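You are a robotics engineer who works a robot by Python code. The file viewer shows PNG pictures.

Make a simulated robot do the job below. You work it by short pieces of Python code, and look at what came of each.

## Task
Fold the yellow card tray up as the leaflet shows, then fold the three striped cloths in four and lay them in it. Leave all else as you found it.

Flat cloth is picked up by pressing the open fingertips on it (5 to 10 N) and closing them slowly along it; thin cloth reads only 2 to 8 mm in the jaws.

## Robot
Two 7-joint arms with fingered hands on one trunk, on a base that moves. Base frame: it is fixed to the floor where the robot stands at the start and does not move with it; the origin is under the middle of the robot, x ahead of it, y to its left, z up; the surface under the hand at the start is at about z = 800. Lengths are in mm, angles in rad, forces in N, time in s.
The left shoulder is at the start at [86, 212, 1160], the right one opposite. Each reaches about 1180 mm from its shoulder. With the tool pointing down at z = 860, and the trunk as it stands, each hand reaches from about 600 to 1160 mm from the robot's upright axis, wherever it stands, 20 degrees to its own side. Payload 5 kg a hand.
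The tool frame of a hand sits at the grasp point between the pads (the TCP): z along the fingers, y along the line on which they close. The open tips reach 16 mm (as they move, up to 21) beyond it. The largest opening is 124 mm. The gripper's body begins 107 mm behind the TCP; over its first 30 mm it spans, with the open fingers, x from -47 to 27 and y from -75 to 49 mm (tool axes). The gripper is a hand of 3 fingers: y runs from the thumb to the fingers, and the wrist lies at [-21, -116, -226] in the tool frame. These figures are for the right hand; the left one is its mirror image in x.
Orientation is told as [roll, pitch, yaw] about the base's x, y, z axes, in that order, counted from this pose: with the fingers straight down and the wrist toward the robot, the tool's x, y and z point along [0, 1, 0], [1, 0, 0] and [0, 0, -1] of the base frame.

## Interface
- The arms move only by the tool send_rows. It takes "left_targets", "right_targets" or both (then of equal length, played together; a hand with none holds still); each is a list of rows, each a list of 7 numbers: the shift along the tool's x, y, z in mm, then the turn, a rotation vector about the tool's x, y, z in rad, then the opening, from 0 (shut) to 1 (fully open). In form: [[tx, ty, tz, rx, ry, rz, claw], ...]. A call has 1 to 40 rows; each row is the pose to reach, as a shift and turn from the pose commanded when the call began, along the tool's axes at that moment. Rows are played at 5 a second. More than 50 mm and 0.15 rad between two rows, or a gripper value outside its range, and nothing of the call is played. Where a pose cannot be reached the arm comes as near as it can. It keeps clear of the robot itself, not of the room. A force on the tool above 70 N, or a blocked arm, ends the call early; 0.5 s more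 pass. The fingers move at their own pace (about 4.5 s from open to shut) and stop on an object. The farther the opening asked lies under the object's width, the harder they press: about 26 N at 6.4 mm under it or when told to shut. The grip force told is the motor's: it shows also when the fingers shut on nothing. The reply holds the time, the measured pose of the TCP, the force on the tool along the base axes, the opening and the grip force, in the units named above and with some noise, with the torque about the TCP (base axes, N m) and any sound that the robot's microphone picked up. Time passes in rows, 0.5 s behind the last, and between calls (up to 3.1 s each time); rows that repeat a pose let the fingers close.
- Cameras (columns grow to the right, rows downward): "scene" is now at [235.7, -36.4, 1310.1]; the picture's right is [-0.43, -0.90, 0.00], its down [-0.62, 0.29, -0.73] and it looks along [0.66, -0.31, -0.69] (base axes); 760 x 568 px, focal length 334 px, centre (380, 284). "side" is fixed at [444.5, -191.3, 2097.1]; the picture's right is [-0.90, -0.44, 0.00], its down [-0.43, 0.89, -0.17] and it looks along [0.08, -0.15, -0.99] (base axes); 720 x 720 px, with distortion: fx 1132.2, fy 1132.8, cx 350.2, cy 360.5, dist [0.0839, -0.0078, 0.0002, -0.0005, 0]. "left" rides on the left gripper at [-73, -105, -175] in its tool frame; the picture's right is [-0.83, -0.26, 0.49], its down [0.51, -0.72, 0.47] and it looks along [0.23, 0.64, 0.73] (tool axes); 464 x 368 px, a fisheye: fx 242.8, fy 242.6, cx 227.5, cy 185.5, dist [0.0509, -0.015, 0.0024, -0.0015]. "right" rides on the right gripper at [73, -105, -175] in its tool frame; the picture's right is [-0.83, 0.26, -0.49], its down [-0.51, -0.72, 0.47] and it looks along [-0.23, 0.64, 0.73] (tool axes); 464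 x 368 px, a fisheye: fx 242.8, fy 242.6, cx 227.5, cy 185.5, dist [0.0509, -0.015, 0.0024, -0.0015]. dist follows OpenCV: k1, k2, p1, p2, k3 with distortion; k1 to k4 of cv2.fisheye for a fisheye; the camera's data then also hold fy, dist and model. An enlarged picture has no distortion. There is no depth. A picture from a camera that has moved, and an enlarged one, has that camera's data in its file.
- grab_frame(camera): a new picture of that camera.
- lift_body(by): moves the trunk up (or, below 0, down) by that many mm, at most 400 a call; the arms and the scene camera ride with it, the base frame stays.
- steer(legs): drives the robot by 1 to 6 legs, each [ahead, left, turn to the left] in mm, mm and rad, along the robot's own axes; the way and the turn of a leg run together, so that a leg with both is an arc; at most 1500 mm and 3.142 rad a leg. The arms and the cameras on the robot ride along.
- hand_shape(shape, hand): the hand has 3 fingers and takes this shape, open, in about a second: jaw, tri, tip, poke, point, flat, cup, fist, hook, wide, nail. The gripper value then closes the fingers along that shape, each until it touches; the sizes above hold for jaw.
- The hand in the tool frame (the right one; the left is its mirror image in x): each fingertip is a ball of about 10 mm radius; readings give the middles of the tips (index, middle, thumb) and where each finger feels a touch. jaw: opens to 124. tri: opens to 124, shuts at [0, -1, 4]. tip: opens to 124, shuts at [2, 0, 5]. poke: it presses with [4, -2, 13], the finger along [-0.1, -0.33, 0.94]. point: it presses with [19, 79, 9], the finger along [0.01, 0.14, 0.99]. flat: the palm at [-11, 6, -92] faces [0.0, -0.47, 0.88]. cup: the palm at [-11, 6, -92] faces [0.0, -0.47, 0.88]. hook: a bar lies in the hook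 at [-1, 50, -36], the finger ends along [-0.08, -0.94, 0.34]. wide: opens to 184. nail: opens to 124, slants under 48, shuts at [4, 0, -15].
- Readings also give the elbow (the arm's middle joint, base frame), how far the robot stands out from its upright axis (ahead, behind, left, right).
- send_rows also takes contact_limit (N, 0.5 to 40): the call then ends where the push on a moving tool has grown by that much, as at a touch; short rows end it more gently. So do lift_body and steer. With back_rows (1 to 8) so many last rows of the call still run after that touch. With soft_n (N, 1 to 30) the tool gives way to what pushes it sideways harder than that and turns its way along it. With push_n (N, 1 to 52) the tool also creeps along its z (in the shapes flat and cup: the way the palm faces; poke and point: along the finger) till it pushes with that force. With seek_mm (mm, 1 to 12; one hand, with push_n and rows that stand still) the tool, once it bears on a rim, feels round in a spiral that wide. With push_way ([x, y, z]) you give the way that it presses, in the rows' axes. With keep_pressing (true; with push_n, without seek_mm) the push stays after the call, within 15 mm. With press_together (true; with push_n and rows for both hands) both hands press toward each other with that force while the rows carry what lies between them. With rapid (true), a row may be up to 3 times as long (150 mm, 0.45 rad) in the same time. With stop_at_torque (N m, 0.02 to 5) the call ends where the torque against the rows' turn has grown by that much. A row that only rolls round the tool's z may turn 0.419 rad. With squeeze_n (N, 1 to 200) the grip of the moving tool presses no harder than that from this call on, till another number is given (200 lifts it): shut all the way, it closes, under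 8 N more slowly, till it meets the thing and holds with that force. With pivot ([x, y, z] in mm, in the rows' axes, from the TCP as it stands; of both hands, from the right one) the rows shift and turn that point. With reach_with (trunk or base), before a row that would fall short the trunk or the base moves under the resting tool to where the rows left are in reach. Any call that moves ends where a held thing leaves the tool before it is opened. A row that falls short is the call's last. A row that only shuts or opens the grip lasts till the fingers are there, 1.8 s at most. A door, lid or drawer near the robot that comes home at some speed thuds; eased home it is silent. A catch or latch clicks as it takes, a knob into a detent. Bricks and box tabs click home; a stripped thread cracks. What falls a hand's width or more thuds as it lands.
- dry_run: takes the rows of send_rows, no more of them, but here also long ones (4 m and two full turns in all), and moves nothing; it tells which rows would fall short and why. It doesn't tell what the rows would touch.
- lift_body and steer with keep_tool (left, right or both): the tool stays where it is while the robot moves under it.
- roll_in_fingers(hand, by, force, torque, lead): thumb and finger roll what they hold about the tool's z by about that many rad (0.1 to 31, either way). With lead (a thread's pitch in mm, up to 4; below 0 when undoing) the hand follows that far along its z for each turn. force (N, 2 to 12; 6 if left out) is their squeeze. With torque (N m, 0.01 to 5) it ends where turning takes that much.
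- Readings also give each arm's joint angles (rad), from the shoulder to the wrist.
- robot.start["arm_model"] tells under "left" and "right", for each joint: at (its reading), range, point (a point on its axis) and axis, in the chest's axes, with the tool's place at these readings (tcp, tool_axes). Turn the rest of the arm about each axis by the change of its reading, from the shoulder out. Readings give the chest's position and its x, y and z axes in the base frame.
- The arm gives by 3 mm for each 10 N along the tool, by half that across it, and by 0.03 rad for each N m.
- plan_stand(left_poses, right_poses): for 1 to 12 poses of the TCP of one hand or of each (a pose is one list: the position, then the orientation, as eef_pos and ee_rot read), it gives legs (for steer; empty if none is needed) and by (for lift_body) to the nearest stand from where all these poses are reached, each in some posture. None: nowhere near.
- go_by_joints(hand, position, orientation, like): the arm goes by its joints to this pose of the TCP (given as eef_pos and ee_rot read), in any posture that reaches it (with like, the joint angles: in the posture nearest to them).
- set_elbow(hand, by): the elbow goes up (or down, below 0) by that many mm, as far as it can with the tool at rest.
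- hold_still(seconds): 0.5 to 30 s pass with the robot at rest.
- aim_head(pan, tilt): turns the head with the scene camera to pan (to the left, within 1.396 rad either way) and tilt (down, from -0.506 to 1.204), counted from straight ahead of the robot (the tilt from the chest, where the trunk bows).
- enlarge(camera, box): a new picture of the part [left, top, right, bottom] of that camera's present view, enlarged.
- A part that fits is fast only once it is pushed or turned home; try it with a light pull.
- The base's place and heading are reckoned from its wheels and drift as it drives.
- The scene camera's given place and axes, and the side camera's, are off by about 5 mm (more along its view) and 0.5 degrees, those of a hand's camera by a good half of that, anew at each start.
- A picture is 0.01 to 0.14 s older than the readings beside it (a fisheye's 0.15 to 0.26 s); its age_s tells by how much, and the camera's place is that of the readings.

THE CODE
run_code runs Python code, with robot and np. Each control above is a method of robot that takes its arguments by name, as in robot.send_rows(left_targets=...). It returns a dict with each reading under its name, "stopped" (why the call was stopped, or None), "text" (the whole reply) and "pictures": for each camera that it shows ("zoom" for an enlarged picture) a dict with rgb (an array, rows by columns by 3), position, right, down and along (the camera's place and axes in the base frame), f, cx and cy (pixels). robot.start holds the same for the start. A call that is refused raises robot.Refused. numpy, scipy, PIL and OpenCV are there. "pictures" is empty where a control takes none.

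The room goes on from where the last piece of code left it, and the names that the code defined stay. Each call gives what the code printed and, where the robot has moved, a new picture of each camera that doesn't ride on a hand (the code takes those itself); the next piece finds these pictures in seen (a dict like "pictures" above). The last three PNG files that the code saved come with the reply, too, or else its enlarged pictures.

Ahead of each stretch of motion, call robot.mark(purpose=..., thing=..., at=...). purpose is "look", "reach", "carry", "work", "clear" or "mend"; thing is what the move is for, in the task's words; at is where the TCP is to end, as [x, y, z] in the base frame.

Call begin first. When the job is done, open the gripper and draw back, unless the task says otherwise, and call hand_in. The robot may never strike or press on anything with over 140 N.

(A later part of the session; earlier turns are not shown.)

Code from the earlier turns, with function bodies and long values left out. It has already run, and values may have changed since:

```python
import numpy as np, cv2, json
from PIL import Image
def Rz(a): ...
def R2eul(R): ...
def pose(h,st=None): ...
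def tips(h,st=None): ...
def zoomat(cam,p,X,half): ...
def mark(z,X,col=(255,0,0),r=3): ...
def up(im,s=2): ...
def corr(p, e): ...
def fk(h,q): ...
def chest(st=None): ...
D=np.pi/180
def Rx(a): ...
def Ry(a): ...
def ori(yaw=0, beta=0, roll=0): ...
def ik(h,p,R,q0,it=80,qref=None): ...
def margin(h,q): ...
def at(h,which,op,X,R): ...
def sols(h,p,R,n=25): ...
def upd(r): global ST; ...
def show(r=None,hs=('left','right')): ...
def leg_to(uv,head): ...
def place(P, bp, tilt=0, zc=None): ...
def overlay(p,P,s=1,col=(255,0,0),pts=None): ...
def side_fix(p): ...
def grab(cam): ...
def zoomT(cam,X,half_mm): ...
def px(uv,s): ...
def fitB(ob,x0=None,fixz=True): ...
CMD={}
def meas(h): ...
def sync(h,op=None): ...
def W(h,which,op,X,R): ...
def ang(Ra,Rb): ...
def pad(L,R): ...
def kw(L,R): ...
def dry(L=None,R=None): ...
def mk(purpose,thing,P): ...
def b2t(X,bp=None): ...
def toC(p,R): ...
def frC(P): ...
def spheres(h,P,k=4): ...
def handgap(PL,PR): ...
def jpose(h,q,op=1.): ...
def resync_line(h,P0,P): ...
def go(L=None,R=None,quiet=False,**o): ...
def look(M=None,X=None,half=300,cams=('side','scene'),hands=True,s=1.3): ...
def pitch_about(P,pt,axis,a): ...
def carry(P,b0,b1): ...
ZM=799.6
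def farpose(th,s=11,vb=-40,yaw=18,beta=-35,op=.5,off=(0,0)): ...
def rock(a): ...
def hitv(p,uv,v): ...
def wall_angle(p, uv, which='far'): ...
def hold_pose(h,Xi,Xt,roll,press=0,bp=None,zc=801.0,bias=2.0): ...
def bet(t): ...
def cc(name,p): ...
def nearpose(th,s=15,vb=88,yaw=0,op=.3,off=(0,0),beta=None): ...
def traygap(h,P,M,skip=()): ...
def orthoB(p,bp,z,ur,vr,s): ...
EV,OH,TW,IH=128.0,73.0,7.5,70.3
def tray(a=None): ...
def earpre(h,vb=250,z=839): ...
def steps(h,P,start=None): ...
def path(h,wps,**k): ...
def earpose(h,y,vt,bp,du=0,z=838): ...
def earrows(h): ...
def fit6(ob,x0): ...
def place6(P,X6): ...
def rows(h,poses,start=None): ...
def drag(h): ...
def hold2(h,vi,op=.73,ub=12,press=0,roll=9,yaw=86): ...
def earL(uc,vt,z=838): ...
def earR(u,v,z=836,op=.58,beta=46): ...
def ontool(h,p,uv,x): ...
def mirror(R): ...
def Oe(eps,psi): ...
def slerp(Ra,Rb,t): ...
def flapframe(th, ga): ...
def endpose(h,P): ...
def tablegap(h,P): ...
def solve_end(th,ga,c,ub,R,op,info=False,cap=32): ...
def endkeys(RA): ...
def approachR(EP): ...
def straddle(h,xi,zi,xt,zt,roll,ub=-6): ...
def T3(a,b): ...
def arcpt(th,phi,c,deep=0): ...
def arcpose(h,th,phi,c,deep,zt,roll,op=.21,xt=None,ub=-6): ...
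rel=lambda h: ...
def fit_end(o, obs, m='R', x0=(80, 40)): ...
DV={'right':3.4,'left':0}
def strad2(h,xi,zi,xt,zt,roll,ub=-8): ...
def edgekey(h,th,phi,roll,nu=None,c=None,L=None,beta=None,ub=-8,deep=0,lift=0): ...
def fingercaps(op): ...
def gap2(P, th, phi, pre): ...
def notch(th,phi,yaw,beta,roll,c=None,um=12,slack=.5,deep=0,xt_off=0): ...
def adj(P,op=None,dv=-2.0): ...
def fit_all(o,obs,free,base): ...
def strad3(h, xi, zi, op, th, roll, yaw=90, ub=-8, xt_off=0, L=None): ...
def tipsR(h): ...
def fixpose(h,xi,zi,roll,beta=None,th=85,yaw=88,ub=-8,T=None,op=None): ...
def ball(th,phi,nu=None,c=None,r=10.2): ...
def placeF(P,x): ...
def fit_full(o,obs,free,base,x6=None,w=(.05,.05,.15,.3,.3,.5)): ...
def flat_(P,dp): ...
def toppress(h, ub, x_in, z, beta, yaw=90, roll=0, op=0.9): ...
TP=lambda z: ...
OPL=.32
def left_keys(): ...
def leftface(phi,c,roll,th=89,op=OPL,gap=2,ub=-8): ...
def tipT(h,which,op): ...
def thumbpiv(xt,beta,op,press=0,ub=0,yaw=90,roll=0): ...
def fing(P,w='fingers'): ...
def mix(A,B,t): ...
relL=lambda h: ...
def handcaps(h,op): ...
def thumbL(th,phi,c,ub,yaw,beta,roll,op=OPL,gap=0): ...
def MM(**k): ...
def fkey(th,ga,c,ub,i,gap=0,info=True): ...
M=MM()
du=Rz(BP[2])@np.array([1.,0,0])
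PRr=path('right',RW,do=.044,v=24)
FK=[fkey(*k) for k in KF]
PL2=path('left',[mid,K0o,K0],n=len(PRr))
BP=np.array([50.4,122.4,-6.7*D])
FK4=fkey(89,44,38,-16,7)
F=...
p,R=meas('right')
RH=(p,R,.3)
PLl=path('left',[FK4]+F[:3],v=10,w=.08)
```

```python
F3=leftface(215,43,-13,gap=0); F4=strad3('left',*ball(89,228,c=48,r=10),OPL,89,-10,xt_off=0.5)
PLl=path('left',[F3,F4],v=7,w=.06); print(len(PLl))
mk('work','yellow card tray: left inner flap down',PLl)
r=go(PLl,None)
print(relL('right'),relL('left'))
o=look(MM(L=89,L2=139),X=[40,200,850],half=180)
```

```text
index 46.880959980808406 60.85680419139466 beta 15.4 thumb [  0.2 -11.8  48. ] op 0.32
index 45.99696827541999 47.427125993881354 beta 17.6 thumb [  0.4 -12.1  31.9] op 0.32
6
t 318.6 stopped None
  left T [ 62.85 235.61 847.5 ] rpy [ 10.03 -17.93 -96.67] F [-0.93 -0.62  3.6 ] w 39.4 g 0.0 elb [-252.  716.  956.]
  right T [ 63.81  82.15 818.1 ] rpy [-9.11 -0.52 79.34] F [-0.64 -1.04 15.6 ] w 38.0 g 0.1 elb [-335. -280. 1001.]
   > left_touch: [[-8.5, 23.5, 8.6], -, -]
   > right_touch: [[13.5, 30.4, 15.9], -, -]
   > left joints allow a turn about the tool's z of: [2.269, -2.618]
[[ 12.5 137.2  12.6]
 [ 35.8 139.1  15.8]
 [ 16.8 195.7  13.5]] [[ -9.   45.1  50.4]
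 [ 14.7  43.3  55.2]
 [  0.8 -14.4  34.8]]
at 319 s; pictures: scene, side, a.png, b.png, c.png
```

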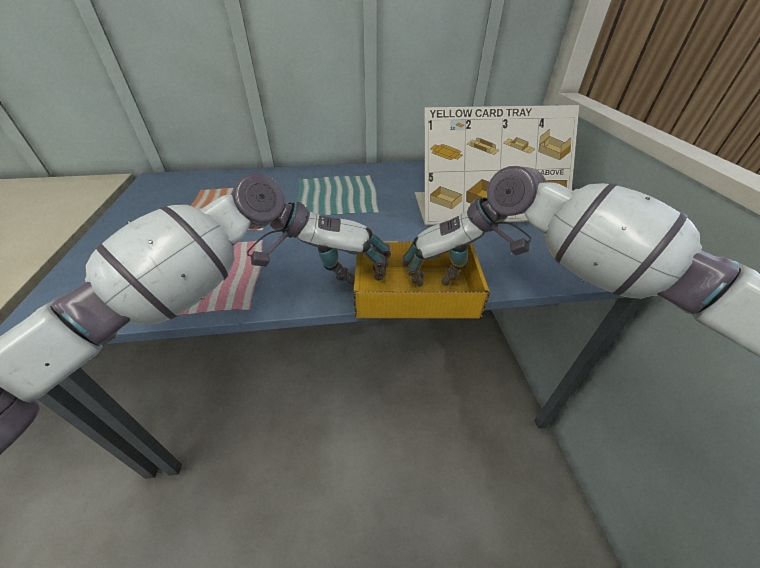

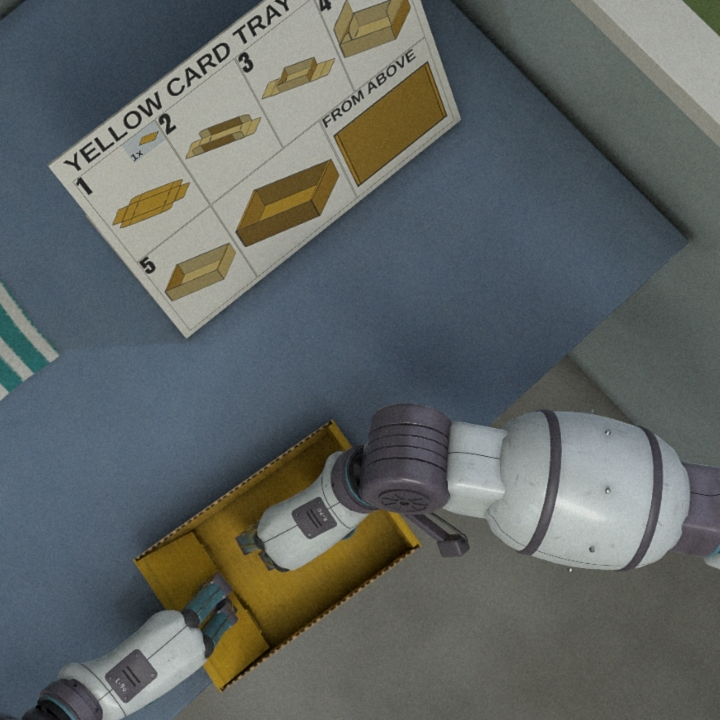

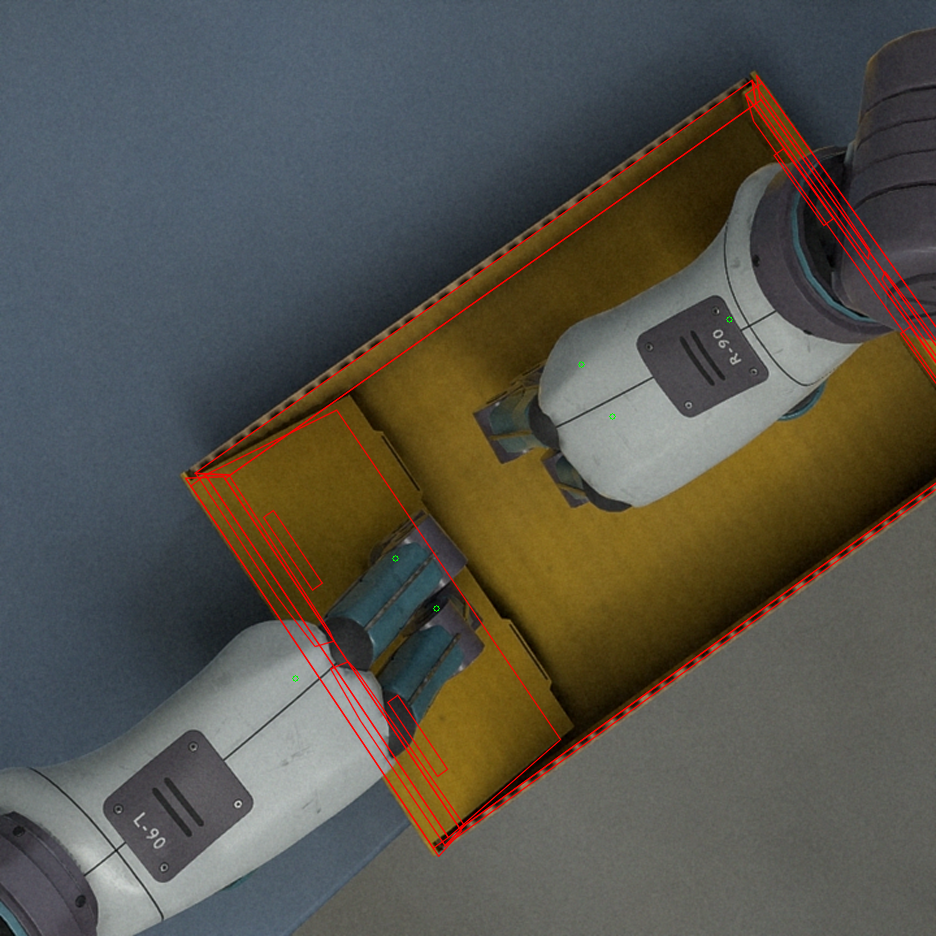

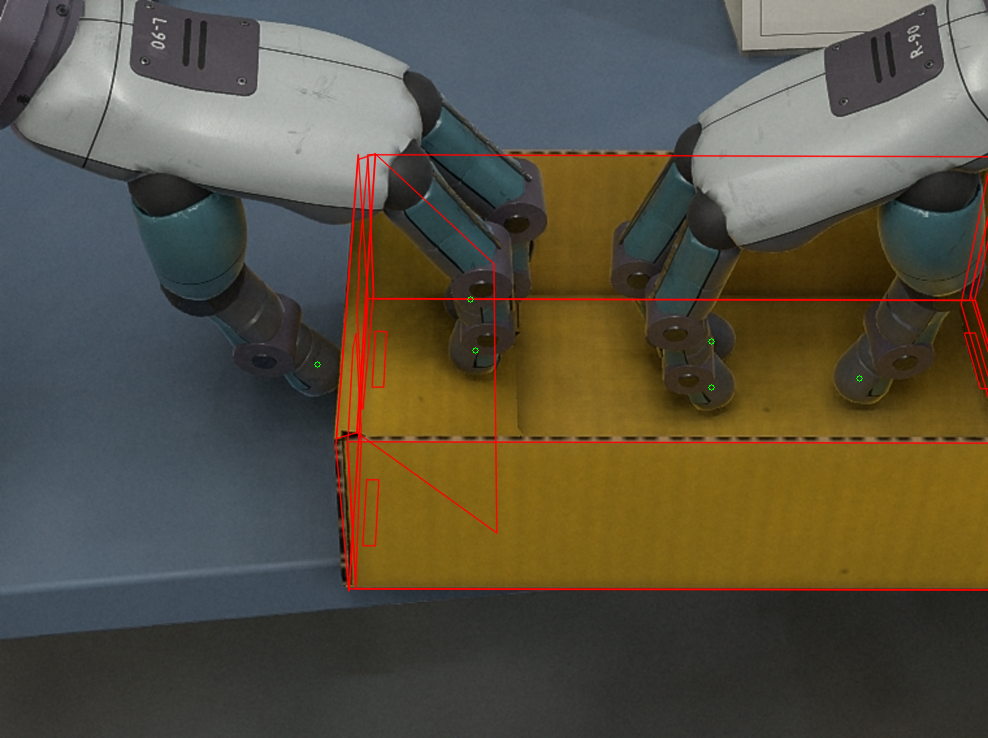

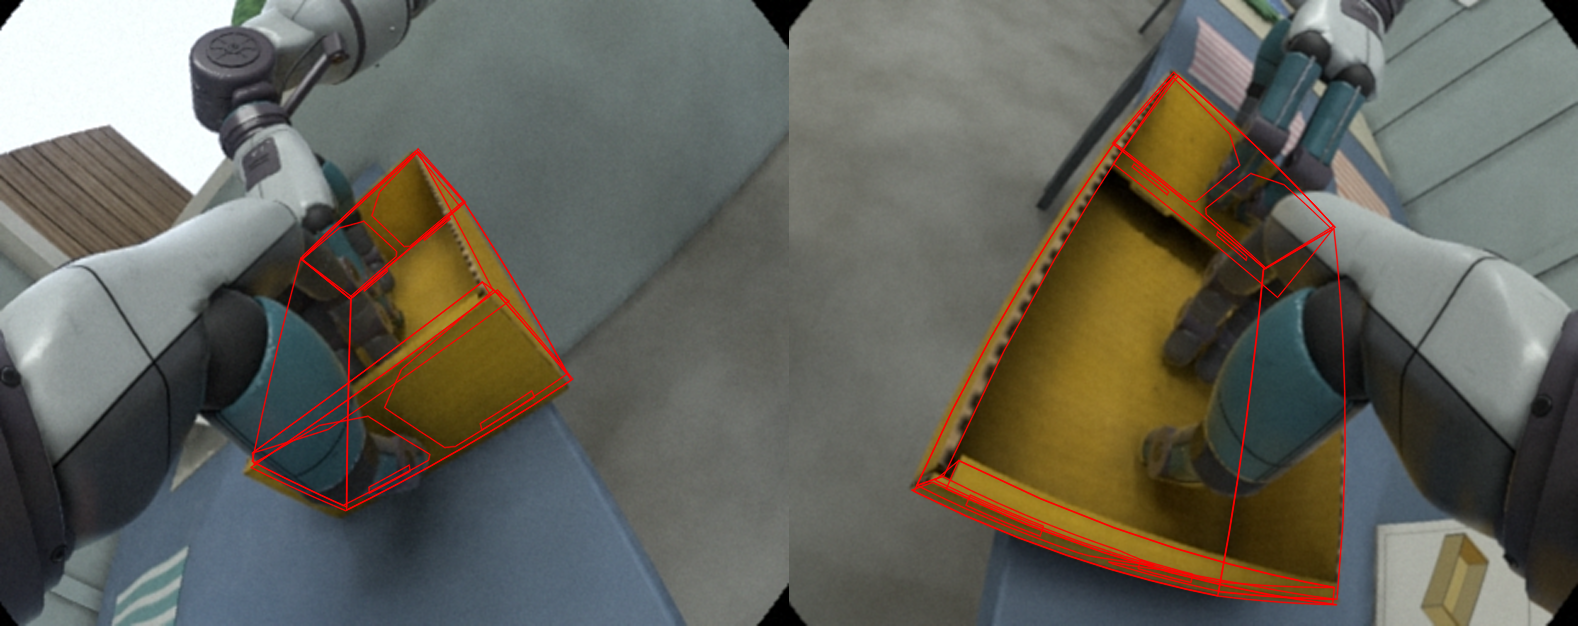

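```python
def pinchL(ub,z,beta,roll,op=0,xi=3.7):
    R=ori(-90+BP[2]/D,beta,roll); return (b2t([ub,EV-xi-DV['left'],ZM+z]),R,op)
Mc=MM(L=90,L2=180)
for ub,roll in((0,8),(-8,8),(-15,8),(-8,12)):
    PP=pinchL(ub,40,8,roll,op=.1)
    print(ub,roll,[handgap(PP,toppress('right',51,6,z,b,yaw=89)) for z,b in((100,25),(84,25),(84,17))],traygap('left',PP,Mc,skip=('L','Lin')))
for n in('P1','PL','PR','C1','TP','P2'):
    v=globals()[n]
    try:
        v=v[-1] if isinstance(v,list) else v
        print(n,v[0],R2eul(v[1])/D,v[2])
    except Exception as e: print(n,type(v))
print(traygap('right',toppress('right',51,6,84,25,yaw=89),Mc,skip=('L','Lin','Ltop','farL')),traygap('right',toppress('right',51,6,84,17,yaw=89),Mc,skip=('L','Lin','Ltop','farL')))
```

```text
0 8 [(np.float64(19.3), 'palm', 'index0'), (np.float64(20.6), 'middle0', 'index0'), (np.float64(20.4), 'palm', 'index0')] (1.8, 'thumb3', 'farL')
-8 8 [(np.float64(26.5), 'palm', 'index0'), (np.float64(28.6), 'middle0', 'index0'), (np.float64(27.5), 'palm', 'index0')] (1.0, 'thumb3', 'nearL')
-15 8 [(np.float64(32.9), 'palm', 'index0'), (np.float64(35.5), 'middle0', 'index0'), (np.float64(33.8), 'palm', 'index0')] (1.1, 'thumb3', 'nearL')
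-8 12 [(np.float64(33.2), 'palm', 'index0'), (np.float64(32.8), 'middle0', 'index0'), (np.float64(34.1), 'palm', 'index0')] (1.0, 'thumb3', 'nearL')
P1 [ 39.6 195.  855. ] [0.   0.   0.44] 1.4838709677419355
PL [-25.   422.44 838.12] [ 45.39 -31.27 -92.79] 0.32
PR [ 39.19 171.25 813.44] [  0.  -36.   88.3] 0.03999999999999994
C1 <class 'numpy.ndarray'>
TP <class 'function'>
P2 [ 99.3  110.15 848.02] [  0.04 -17.   -89.74] 0.9
(2.3, 'middle2', 'far') (2.2, 'middle2', 'far')
at 319 s; pictures: none, as the robot has not moved
```

```python
PP=pinchL(-5,39,9,10,op=0)
PLl=path('left',[PP],n=8); PLl=[(p,R,max(0,.32-.05*(i+1))) for i,(p,R,op) in enumerate(PLl)]
p,R,op=CMD['right']
TPa=toppress('right',42,6,104,25,yaw=89)
w1=(p+[0,0,30]+du*3,R,.36); w2=toppress('right',40,85,90,14,yaw=88,op=.62)
PRr=path('right',[w1,w2,TPa],do=.044,v=22)
LL,RR=pad(PLl,PRr)
print(len(RR),[handgap(a if a[2]>.1 else (a[0],a[1],.1),b)[0] for a,b in zip(LL,RR)],[traygap('right',b,Mc,skip=('floor',))[0] for b in RR])
dry(LL,RR)
```

```text
16 [np.float64(31.4), np.float64(31.3), np.float64(29.3), np.float64(31.5), np.float64(33.5), np.float64(32.2), np.float64(30.2), np.float64(25.9), np.float64(21.2), np.float64(17.6), np.float64(16.2), np.float64(17.7), np.float64(21.3), np.float64(23.0), np.float64(22.2), np.float64(19.4)] [12.2, 19.9, 22.3, 21.9, 18.5, 15.6, 13.4, 13.5, 14.1, 15.1, 16.4, 18.1, 19.1, 18.8, 19.1, 19.5]
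dry: every row is in reach
left fingertips at the last pose, as now bent (base frame): [[537.0, -90.0, 838.0], [558.0, -101.0, 842.0], [575.0, -42.0, 831.0]]
right fingertips at the last pose, as now bent (base frame): [[585.0, -121.0, 888.0], [604.0, -134.0, 887.0], [564.0, -172.0, 863.0]]
at 319 s; pictures: scene, side
```

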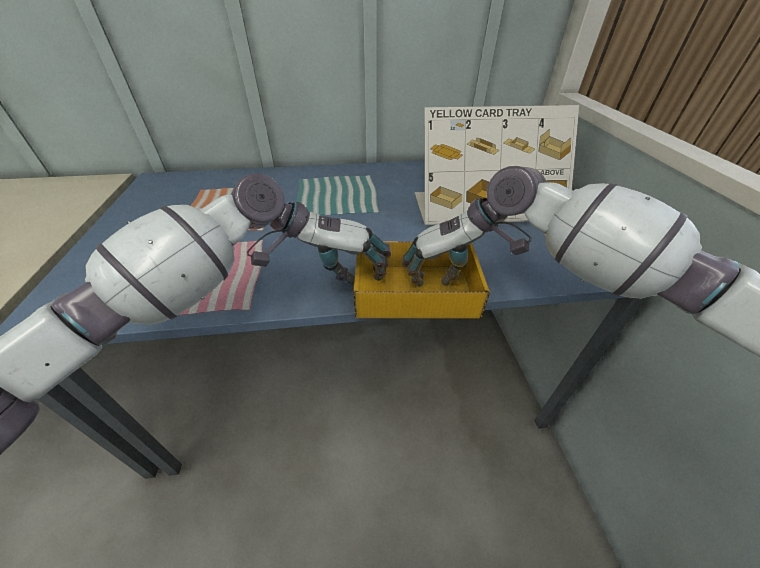

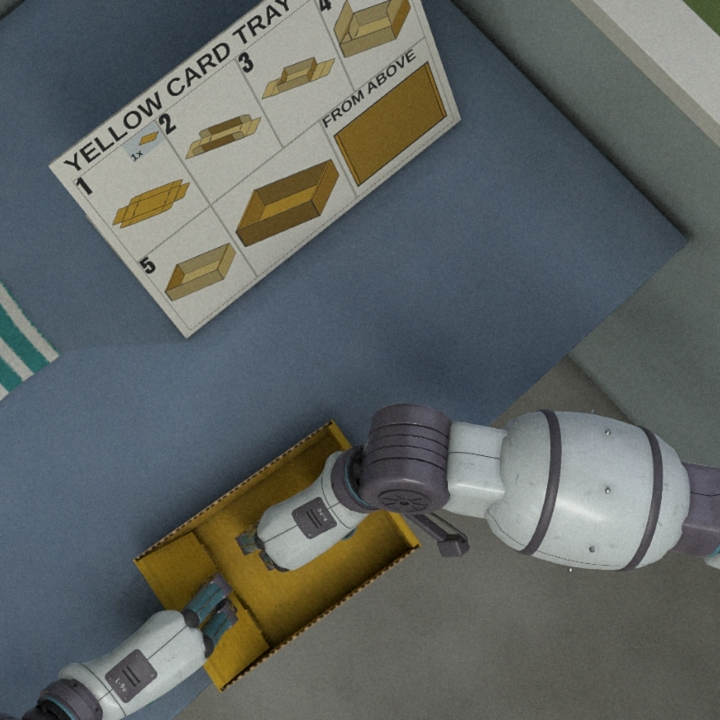

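```python
LL,RR=pad(PLl,[CMD['right']]*3+PRr)
mk('work','yellow card tray: left inner wall out against the ears',PLl)
r=go(LL,RR)
print(relL('right'),relL('left'))
o=look(Mc,X=[50,200,850],half=160)
```

```text
t 322.9 stopped None
  left T [ 59.83 244.97 839.  ] rpy [ 10.08  -9.17 -96.5 ] F [0.2 0.3 1.9] w 20.0 g 25.5 elb [-240.  718.  980.]
  right T [107.52 177.37 880.4 ] rpy [  0.11 -25.21  82.15] F [-0.55 -0.24  0.1 ] w 100.6 g 0.0 elb [-292. -216.  964.]
   > left_touch: [[-9.1, 11.0, 4.7], [15.0, 11.4, 5.0], [-0.2, -9.6, 2.6]]
   > left joints allow a turn about the tool's z of: [2.443, -2.443]
   > right joints allow a turn about the tool's z of: [3.665, -2.269]
[[ 42.5  10.1 102.5]
 [ 67.2  10.2 102.3]
 [ 49.4 120.2  51.1]] [[-13.2  23.9  37.7]
 [ 10.9  23.6  40.9]
 [ -4.8 -11.8  34.9]]
at 323 s; pictures: scene, side, a.png, b.png, c.png
```

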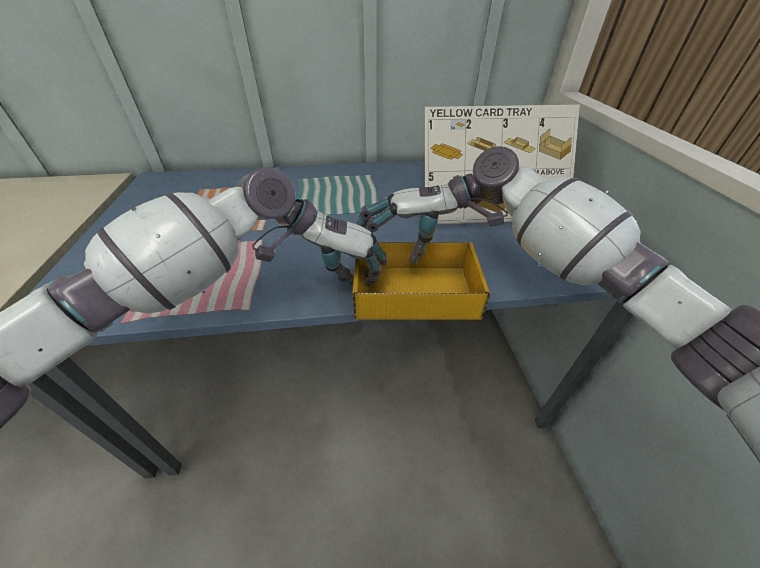

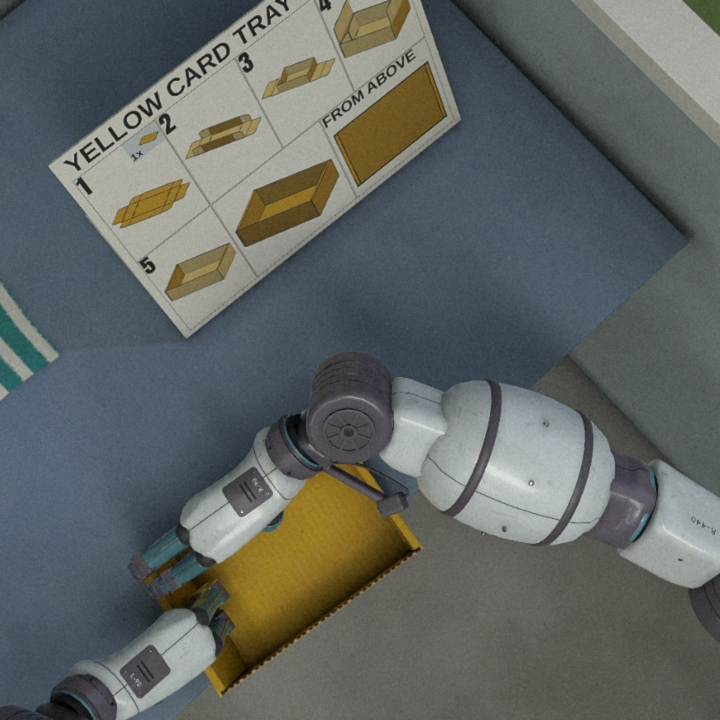

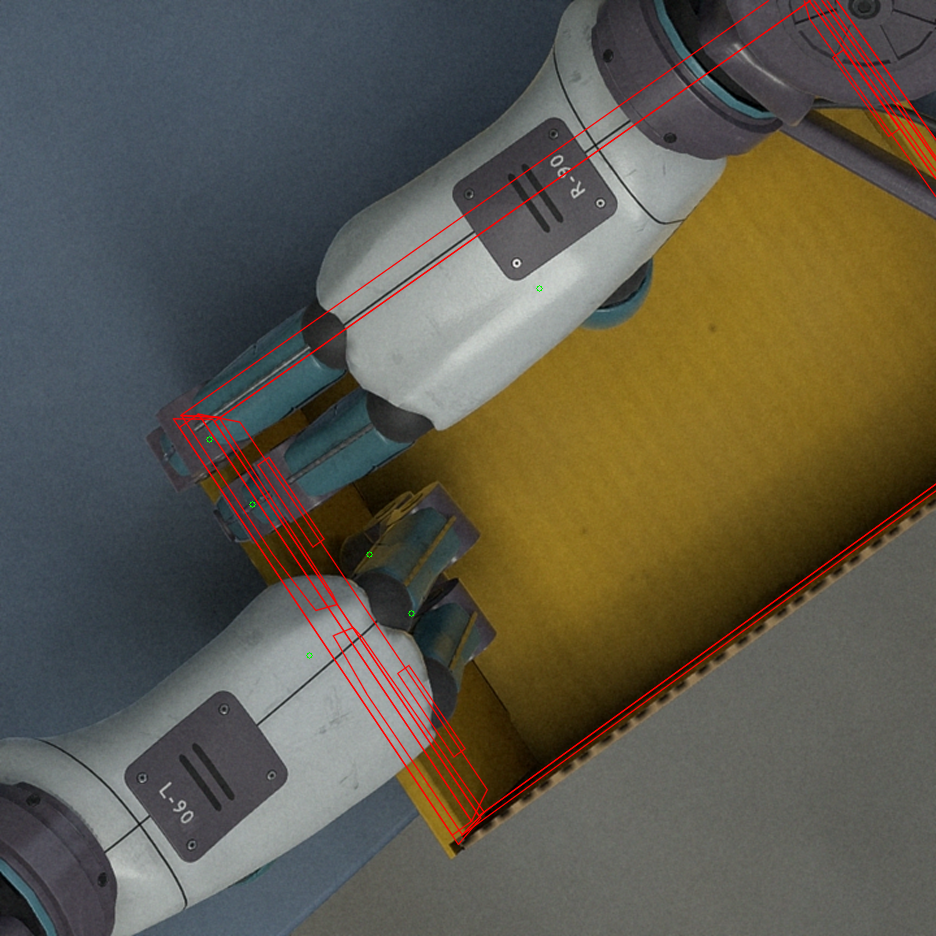

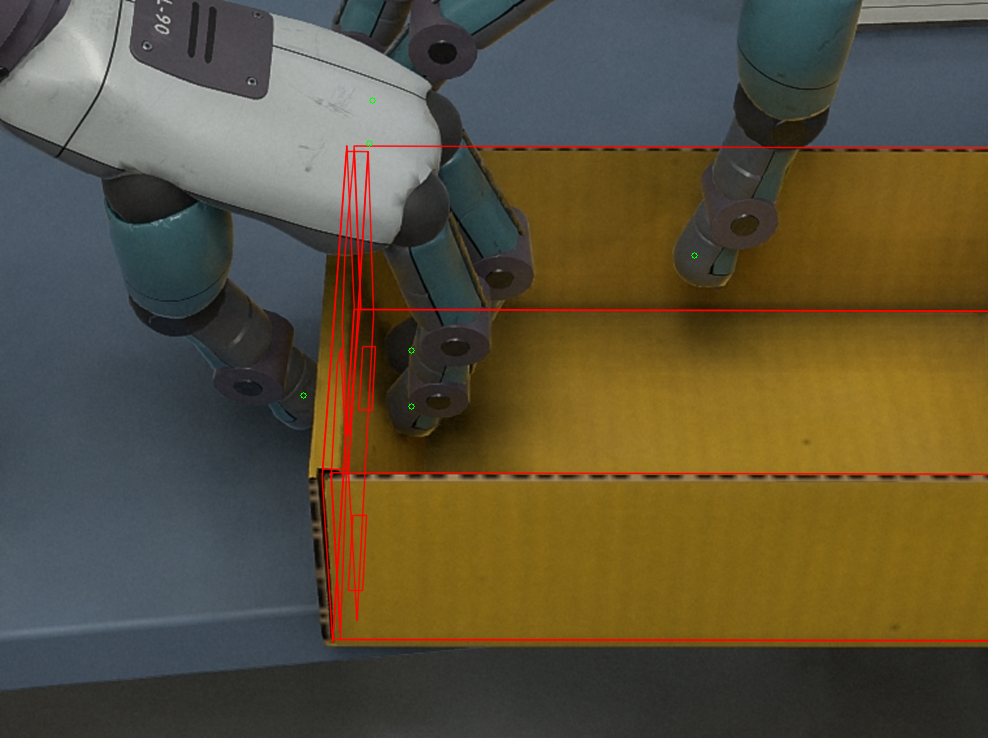

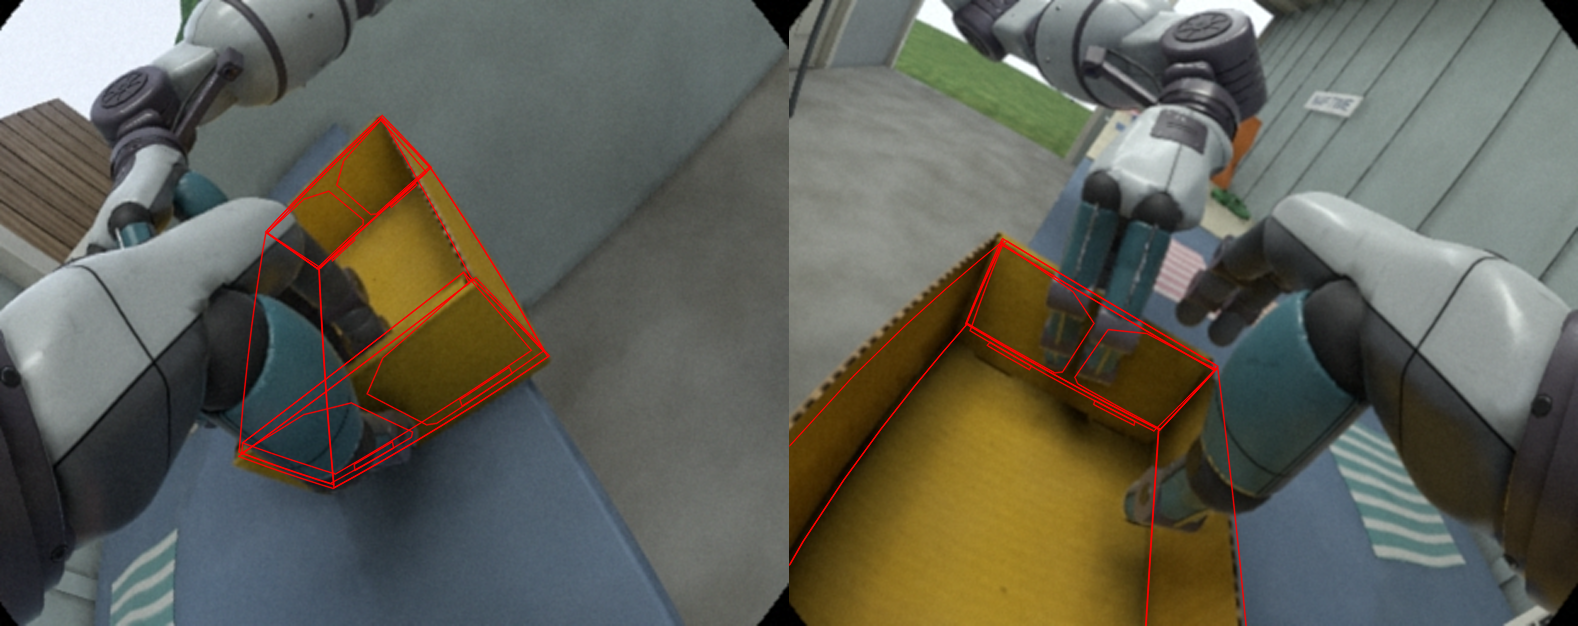

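```python
z1=zoomT('scene',b2t([-80,122,ZM+50]),45); z2=zoomT('right',b2t([0,112,ZM+20]),110); z3=zoomT('side',b2t([-55,115,ZM+40]),60)
for z,n in((z1,'a'),(z2,'b'),(z3,'c')): Image.fromarray(overlay(z,{k:v for k,v in Mc.items() if 'slot' in k},1.3)).save(n+'.png')
```

```text
at 323 s; pictures: a.png, b.png, c.png
```

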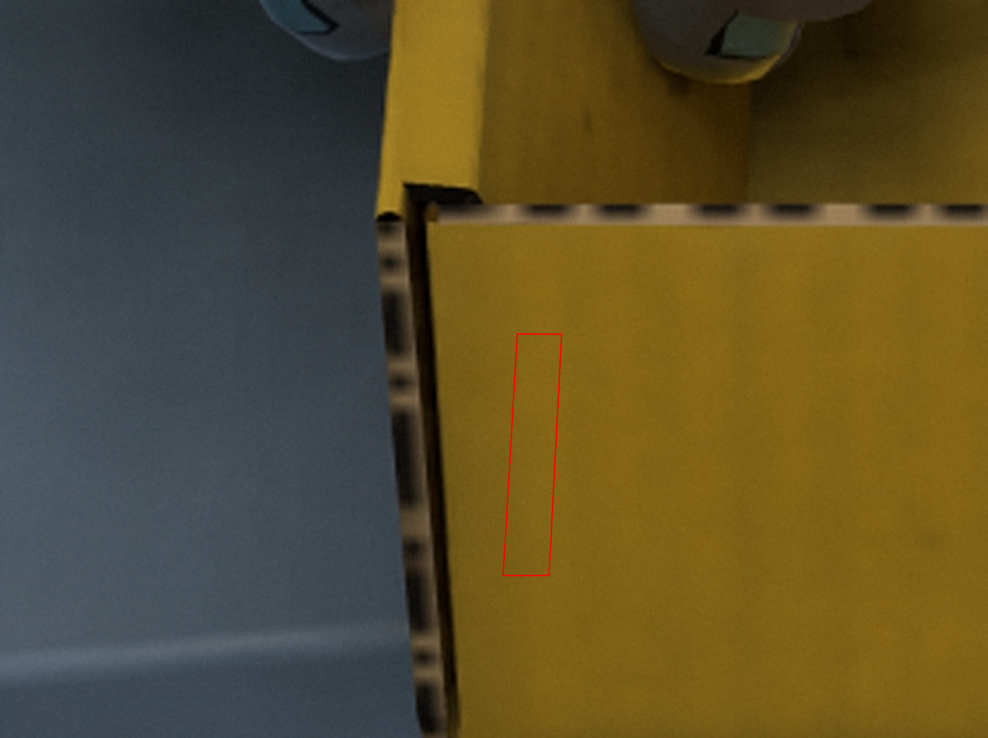

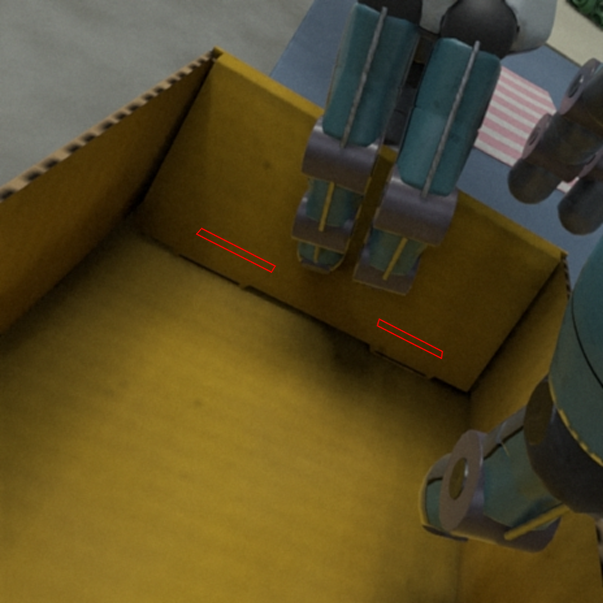

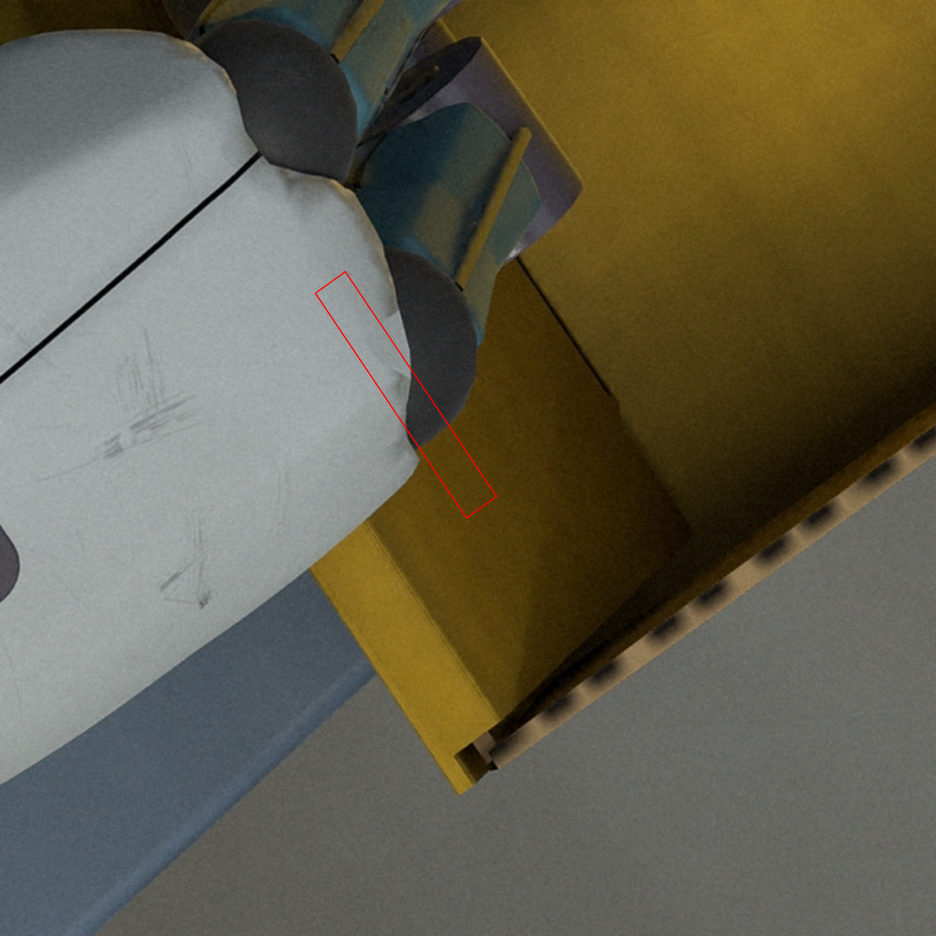

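```python
PP2=pinchL(-5,39.5,20,10,op=0,xi=3.0)
PLl=path('left',[PP2],n=7)
mk('work','yellow card tray: left inner wall out against the ears',PLl)
r=go(PLl,None)
print(relL('left'))
z1=zoomT('scene',b2t([-80,122,ZM+50]),45); z2=zoomT('right',b2t([0,112,ZM+20]),110); z3=zoomT('side',b2t([-55,115,ZM+40]),60)
for z,n in((z1,'a'),(z2,'b'),(z3,'c')): Image.fromarray(overlay(z,{k:v for k,v in Mc.items() if 'slot' in k},1.3)).save(n+'.png')
```

```text
t 324.6 stopped None
  left T [ 60.18 245.67 839.3 ] rpy [ 10.08 -19.77 -96.79] F [0.08 0.58 2.3 ] w 20.0 g 26.5 elb [-262.  725.  947.]
  right T [107.33 177.29 880.1 ] rpy [  0.11 -25.21  82.15] F [-0.68 -0.18 -0.1 ] w 112.2 g 0.1 elb [-292. -216.  964.]
   > left_touch: [[-9.1, 12.0, 5.2], [14.9, 12.2, 5.4], [0.4, -9.1, 2.8]]
   > left joints allow a turn about the tool's z of: [2.269, -3.491]
[[-12.3  24.4  41.1]
 [ 11.1  22.4  44.6]
 [ -3.9 -10.5  31.7]]
at 325 s; pictures: scene, side, a.png, b.png, c.png
```

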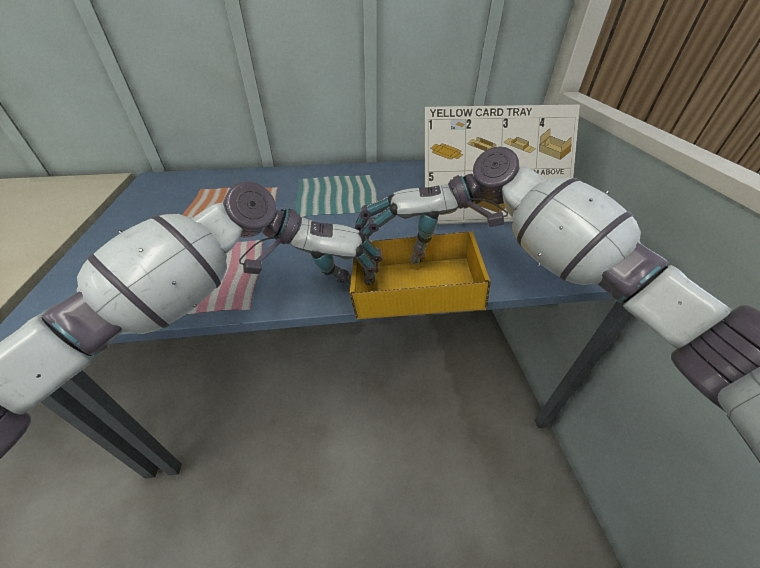

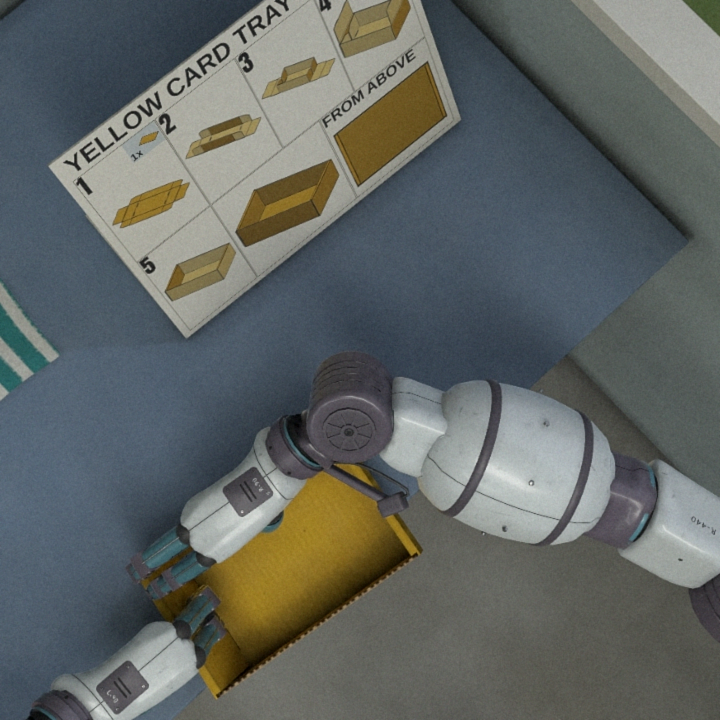

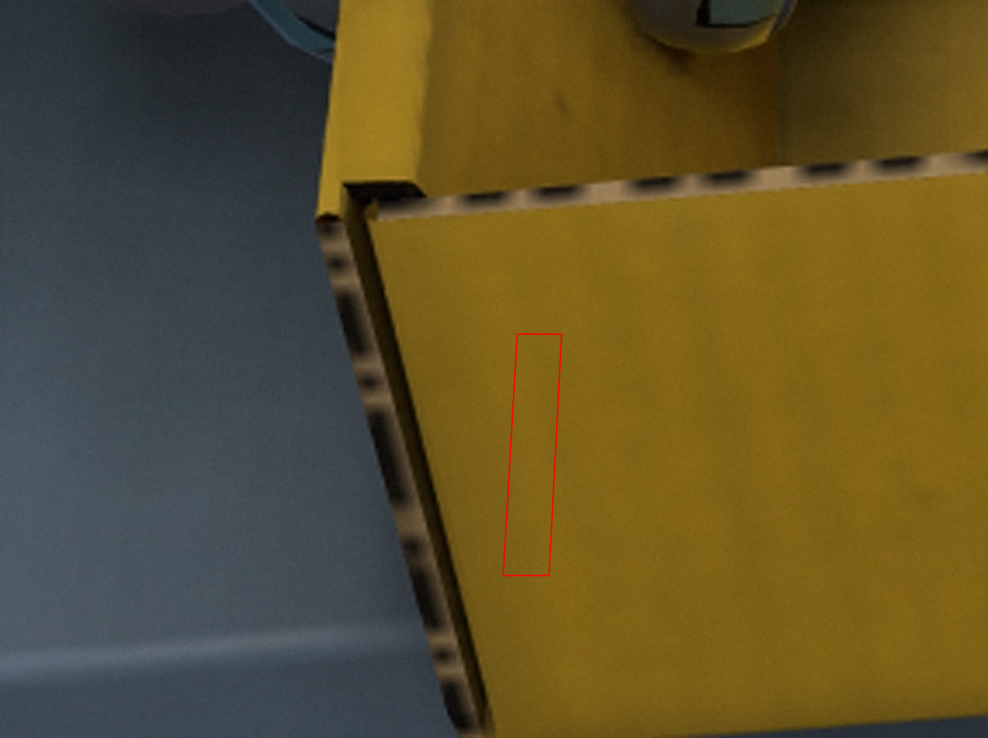

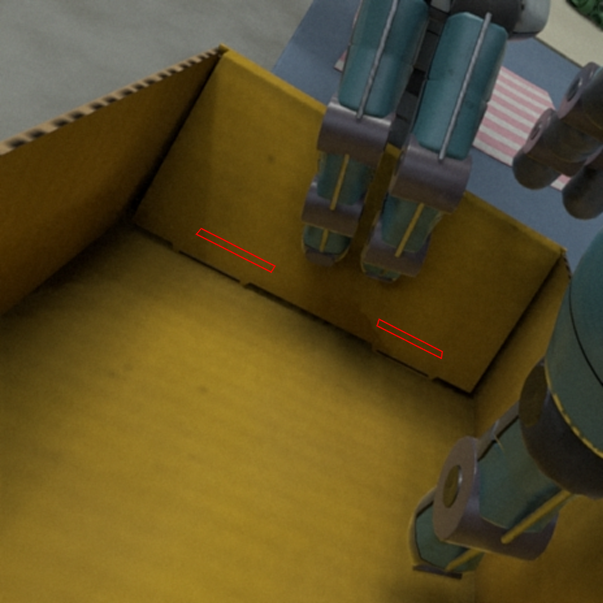

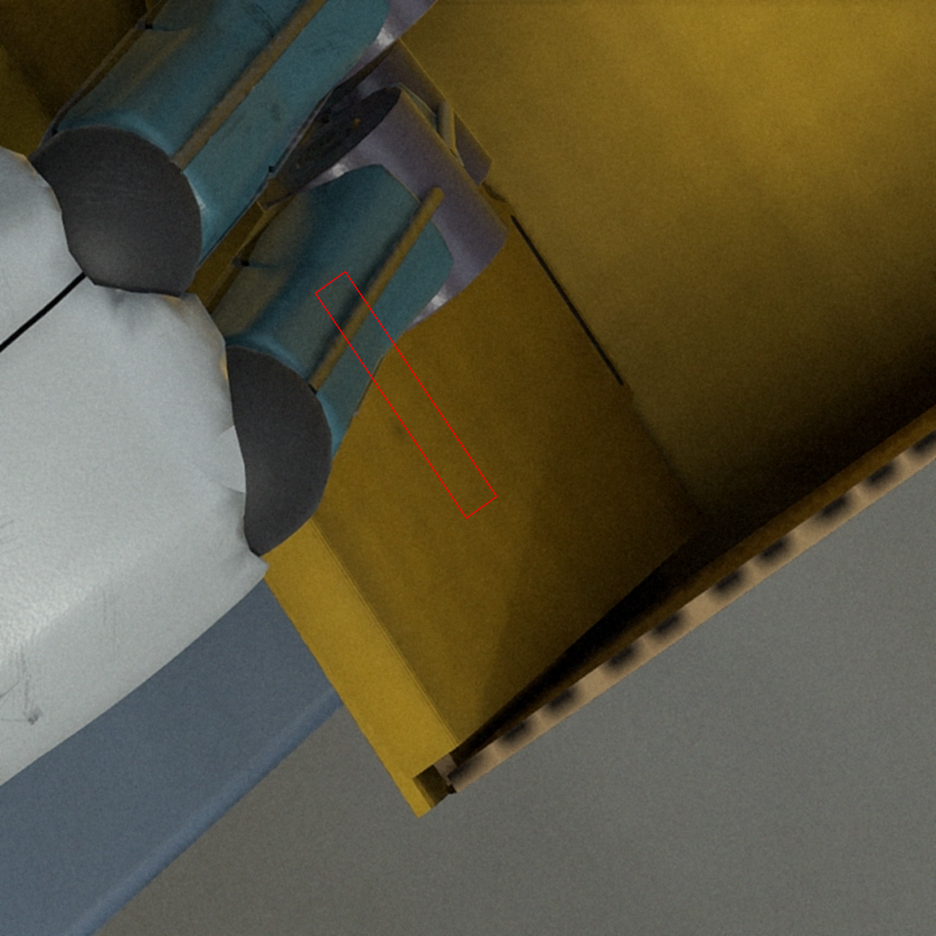

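```python
a1=pinchL(-5,39,9,10,op=0); a2=pinchL(-5,36,6,9,op=.26,xi=9); a3=pinchL(-5,19.5,1,7,op=.28,xi=12)
a4=pinchL(-5,19.5,2,7,op=0,xi=8.5); a5=pinchL(-5,21,9,7,op=0,xi=4)
p,R=meas('right'); RH=(p,R,.9)
for P in(a2,a3,a4,a5):
    Q=(P[0],P[1],max(P[2],.12)); print(handgap(Q,RH),tablegap('left',Q),[(Rz(-BP[2])@(Q[0]+Q[1]@tipT('left',w,Q[2])-[BP[0],BP[1],ZM])).round(1) for w in('index','middle','thumb')])
PLl=path('left',[a1],n=3)
op_=lambda P,o:(P[0],P[1],o)
PLl+=[op_(mix(a1,a2,t),.26) for t in(.15,.5,1)]+[mix(a2,a3,t) for t in(.3,.65,.9,1)]+[op_(mix(a3,a4,t),o) for t,o in((.3,.22),(.7,.1),(1,0))]+[mix(a4,a5,t) for t in(.15,.35,.55,.75,.9,1)]
mk('work','yellow card tray: pinch the left inner wall at its foot',PLl)
r=go(PLl,None)
print(relL('left'))
z1=zoomT('scene',b2t([-80,122,ZM+50]),45); z2=zoomT('right',b2t([0,112,ZM+20]),110); z3=zoomT('side',b2t([-55,115,ZM+40]),60)
for z,n in((z1,'a'),(z2,'b'),(z3,'c')): Image.fromarray(overlay(z,{k:v for k,v in Mc.items() if 'slot' in k},1.3)).save(n+'.png')
```

```text
(np.float64(13.9), 'palm', 'index0') (20.6, 'thumb3') [array([-12.8,  91.1,  32.4]), array([11.1, 91.3, 36.2]), array([ -4.4, 143.8,  29.5])]
(np.float64(11.5), 'palm', 'index1') (5.7, 'index2') [array([-13. ,  87.3,  13.9]), array([11. , 87.1, 16.9]), array([ -4.5, 142.5,  15.2])]
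(np.float64(10.7), 'palm', 'index1') (6.3, 'index2') [array([-13.1, 100.5,  14.5]), array([ 10.9, 100.5,  17.4]), array([ -4.6, 136.2,  15.5])]
(np.float64(12.1), 'palm', 'index1') (5.9, 'thumb3') [array([-13.1, 104.5,  18.1]), array([ 10.9, 104.9,  21.1]), array([ -4.6, 140.1,  14.8])]
t 329.6 stopped None
  left T [ 58.27 245.07 821.5 ] rpy [  6.88  -8.71 -96.67] F [-0.41 -0.07 -0.4 ] w 14.5 g 25.8 elb [-237.  708.  977.]
  right T [107.37 177.2  880.  ] rpy [  0.11 -25.21  82.15] F [-0.81 -0.13 -0.2 ] w 112.2 g 0.0 elb [-292. -216.  964.]
   > left_touch: [[-7.5, 7.5, 2.4], [16.0, 6.3, 1.0], [-0.2, -2.3, 2.1]]
   > left joints allow a turn about the tool's z of: [2.269, -3.491]
[[-14.2  19.   20.7]
 [  9.3  20.4  21.8]
 [ -5.2  -3.   20. ]]
at 330 s; pictures: scene, side, a.png, b.png, c.png
```

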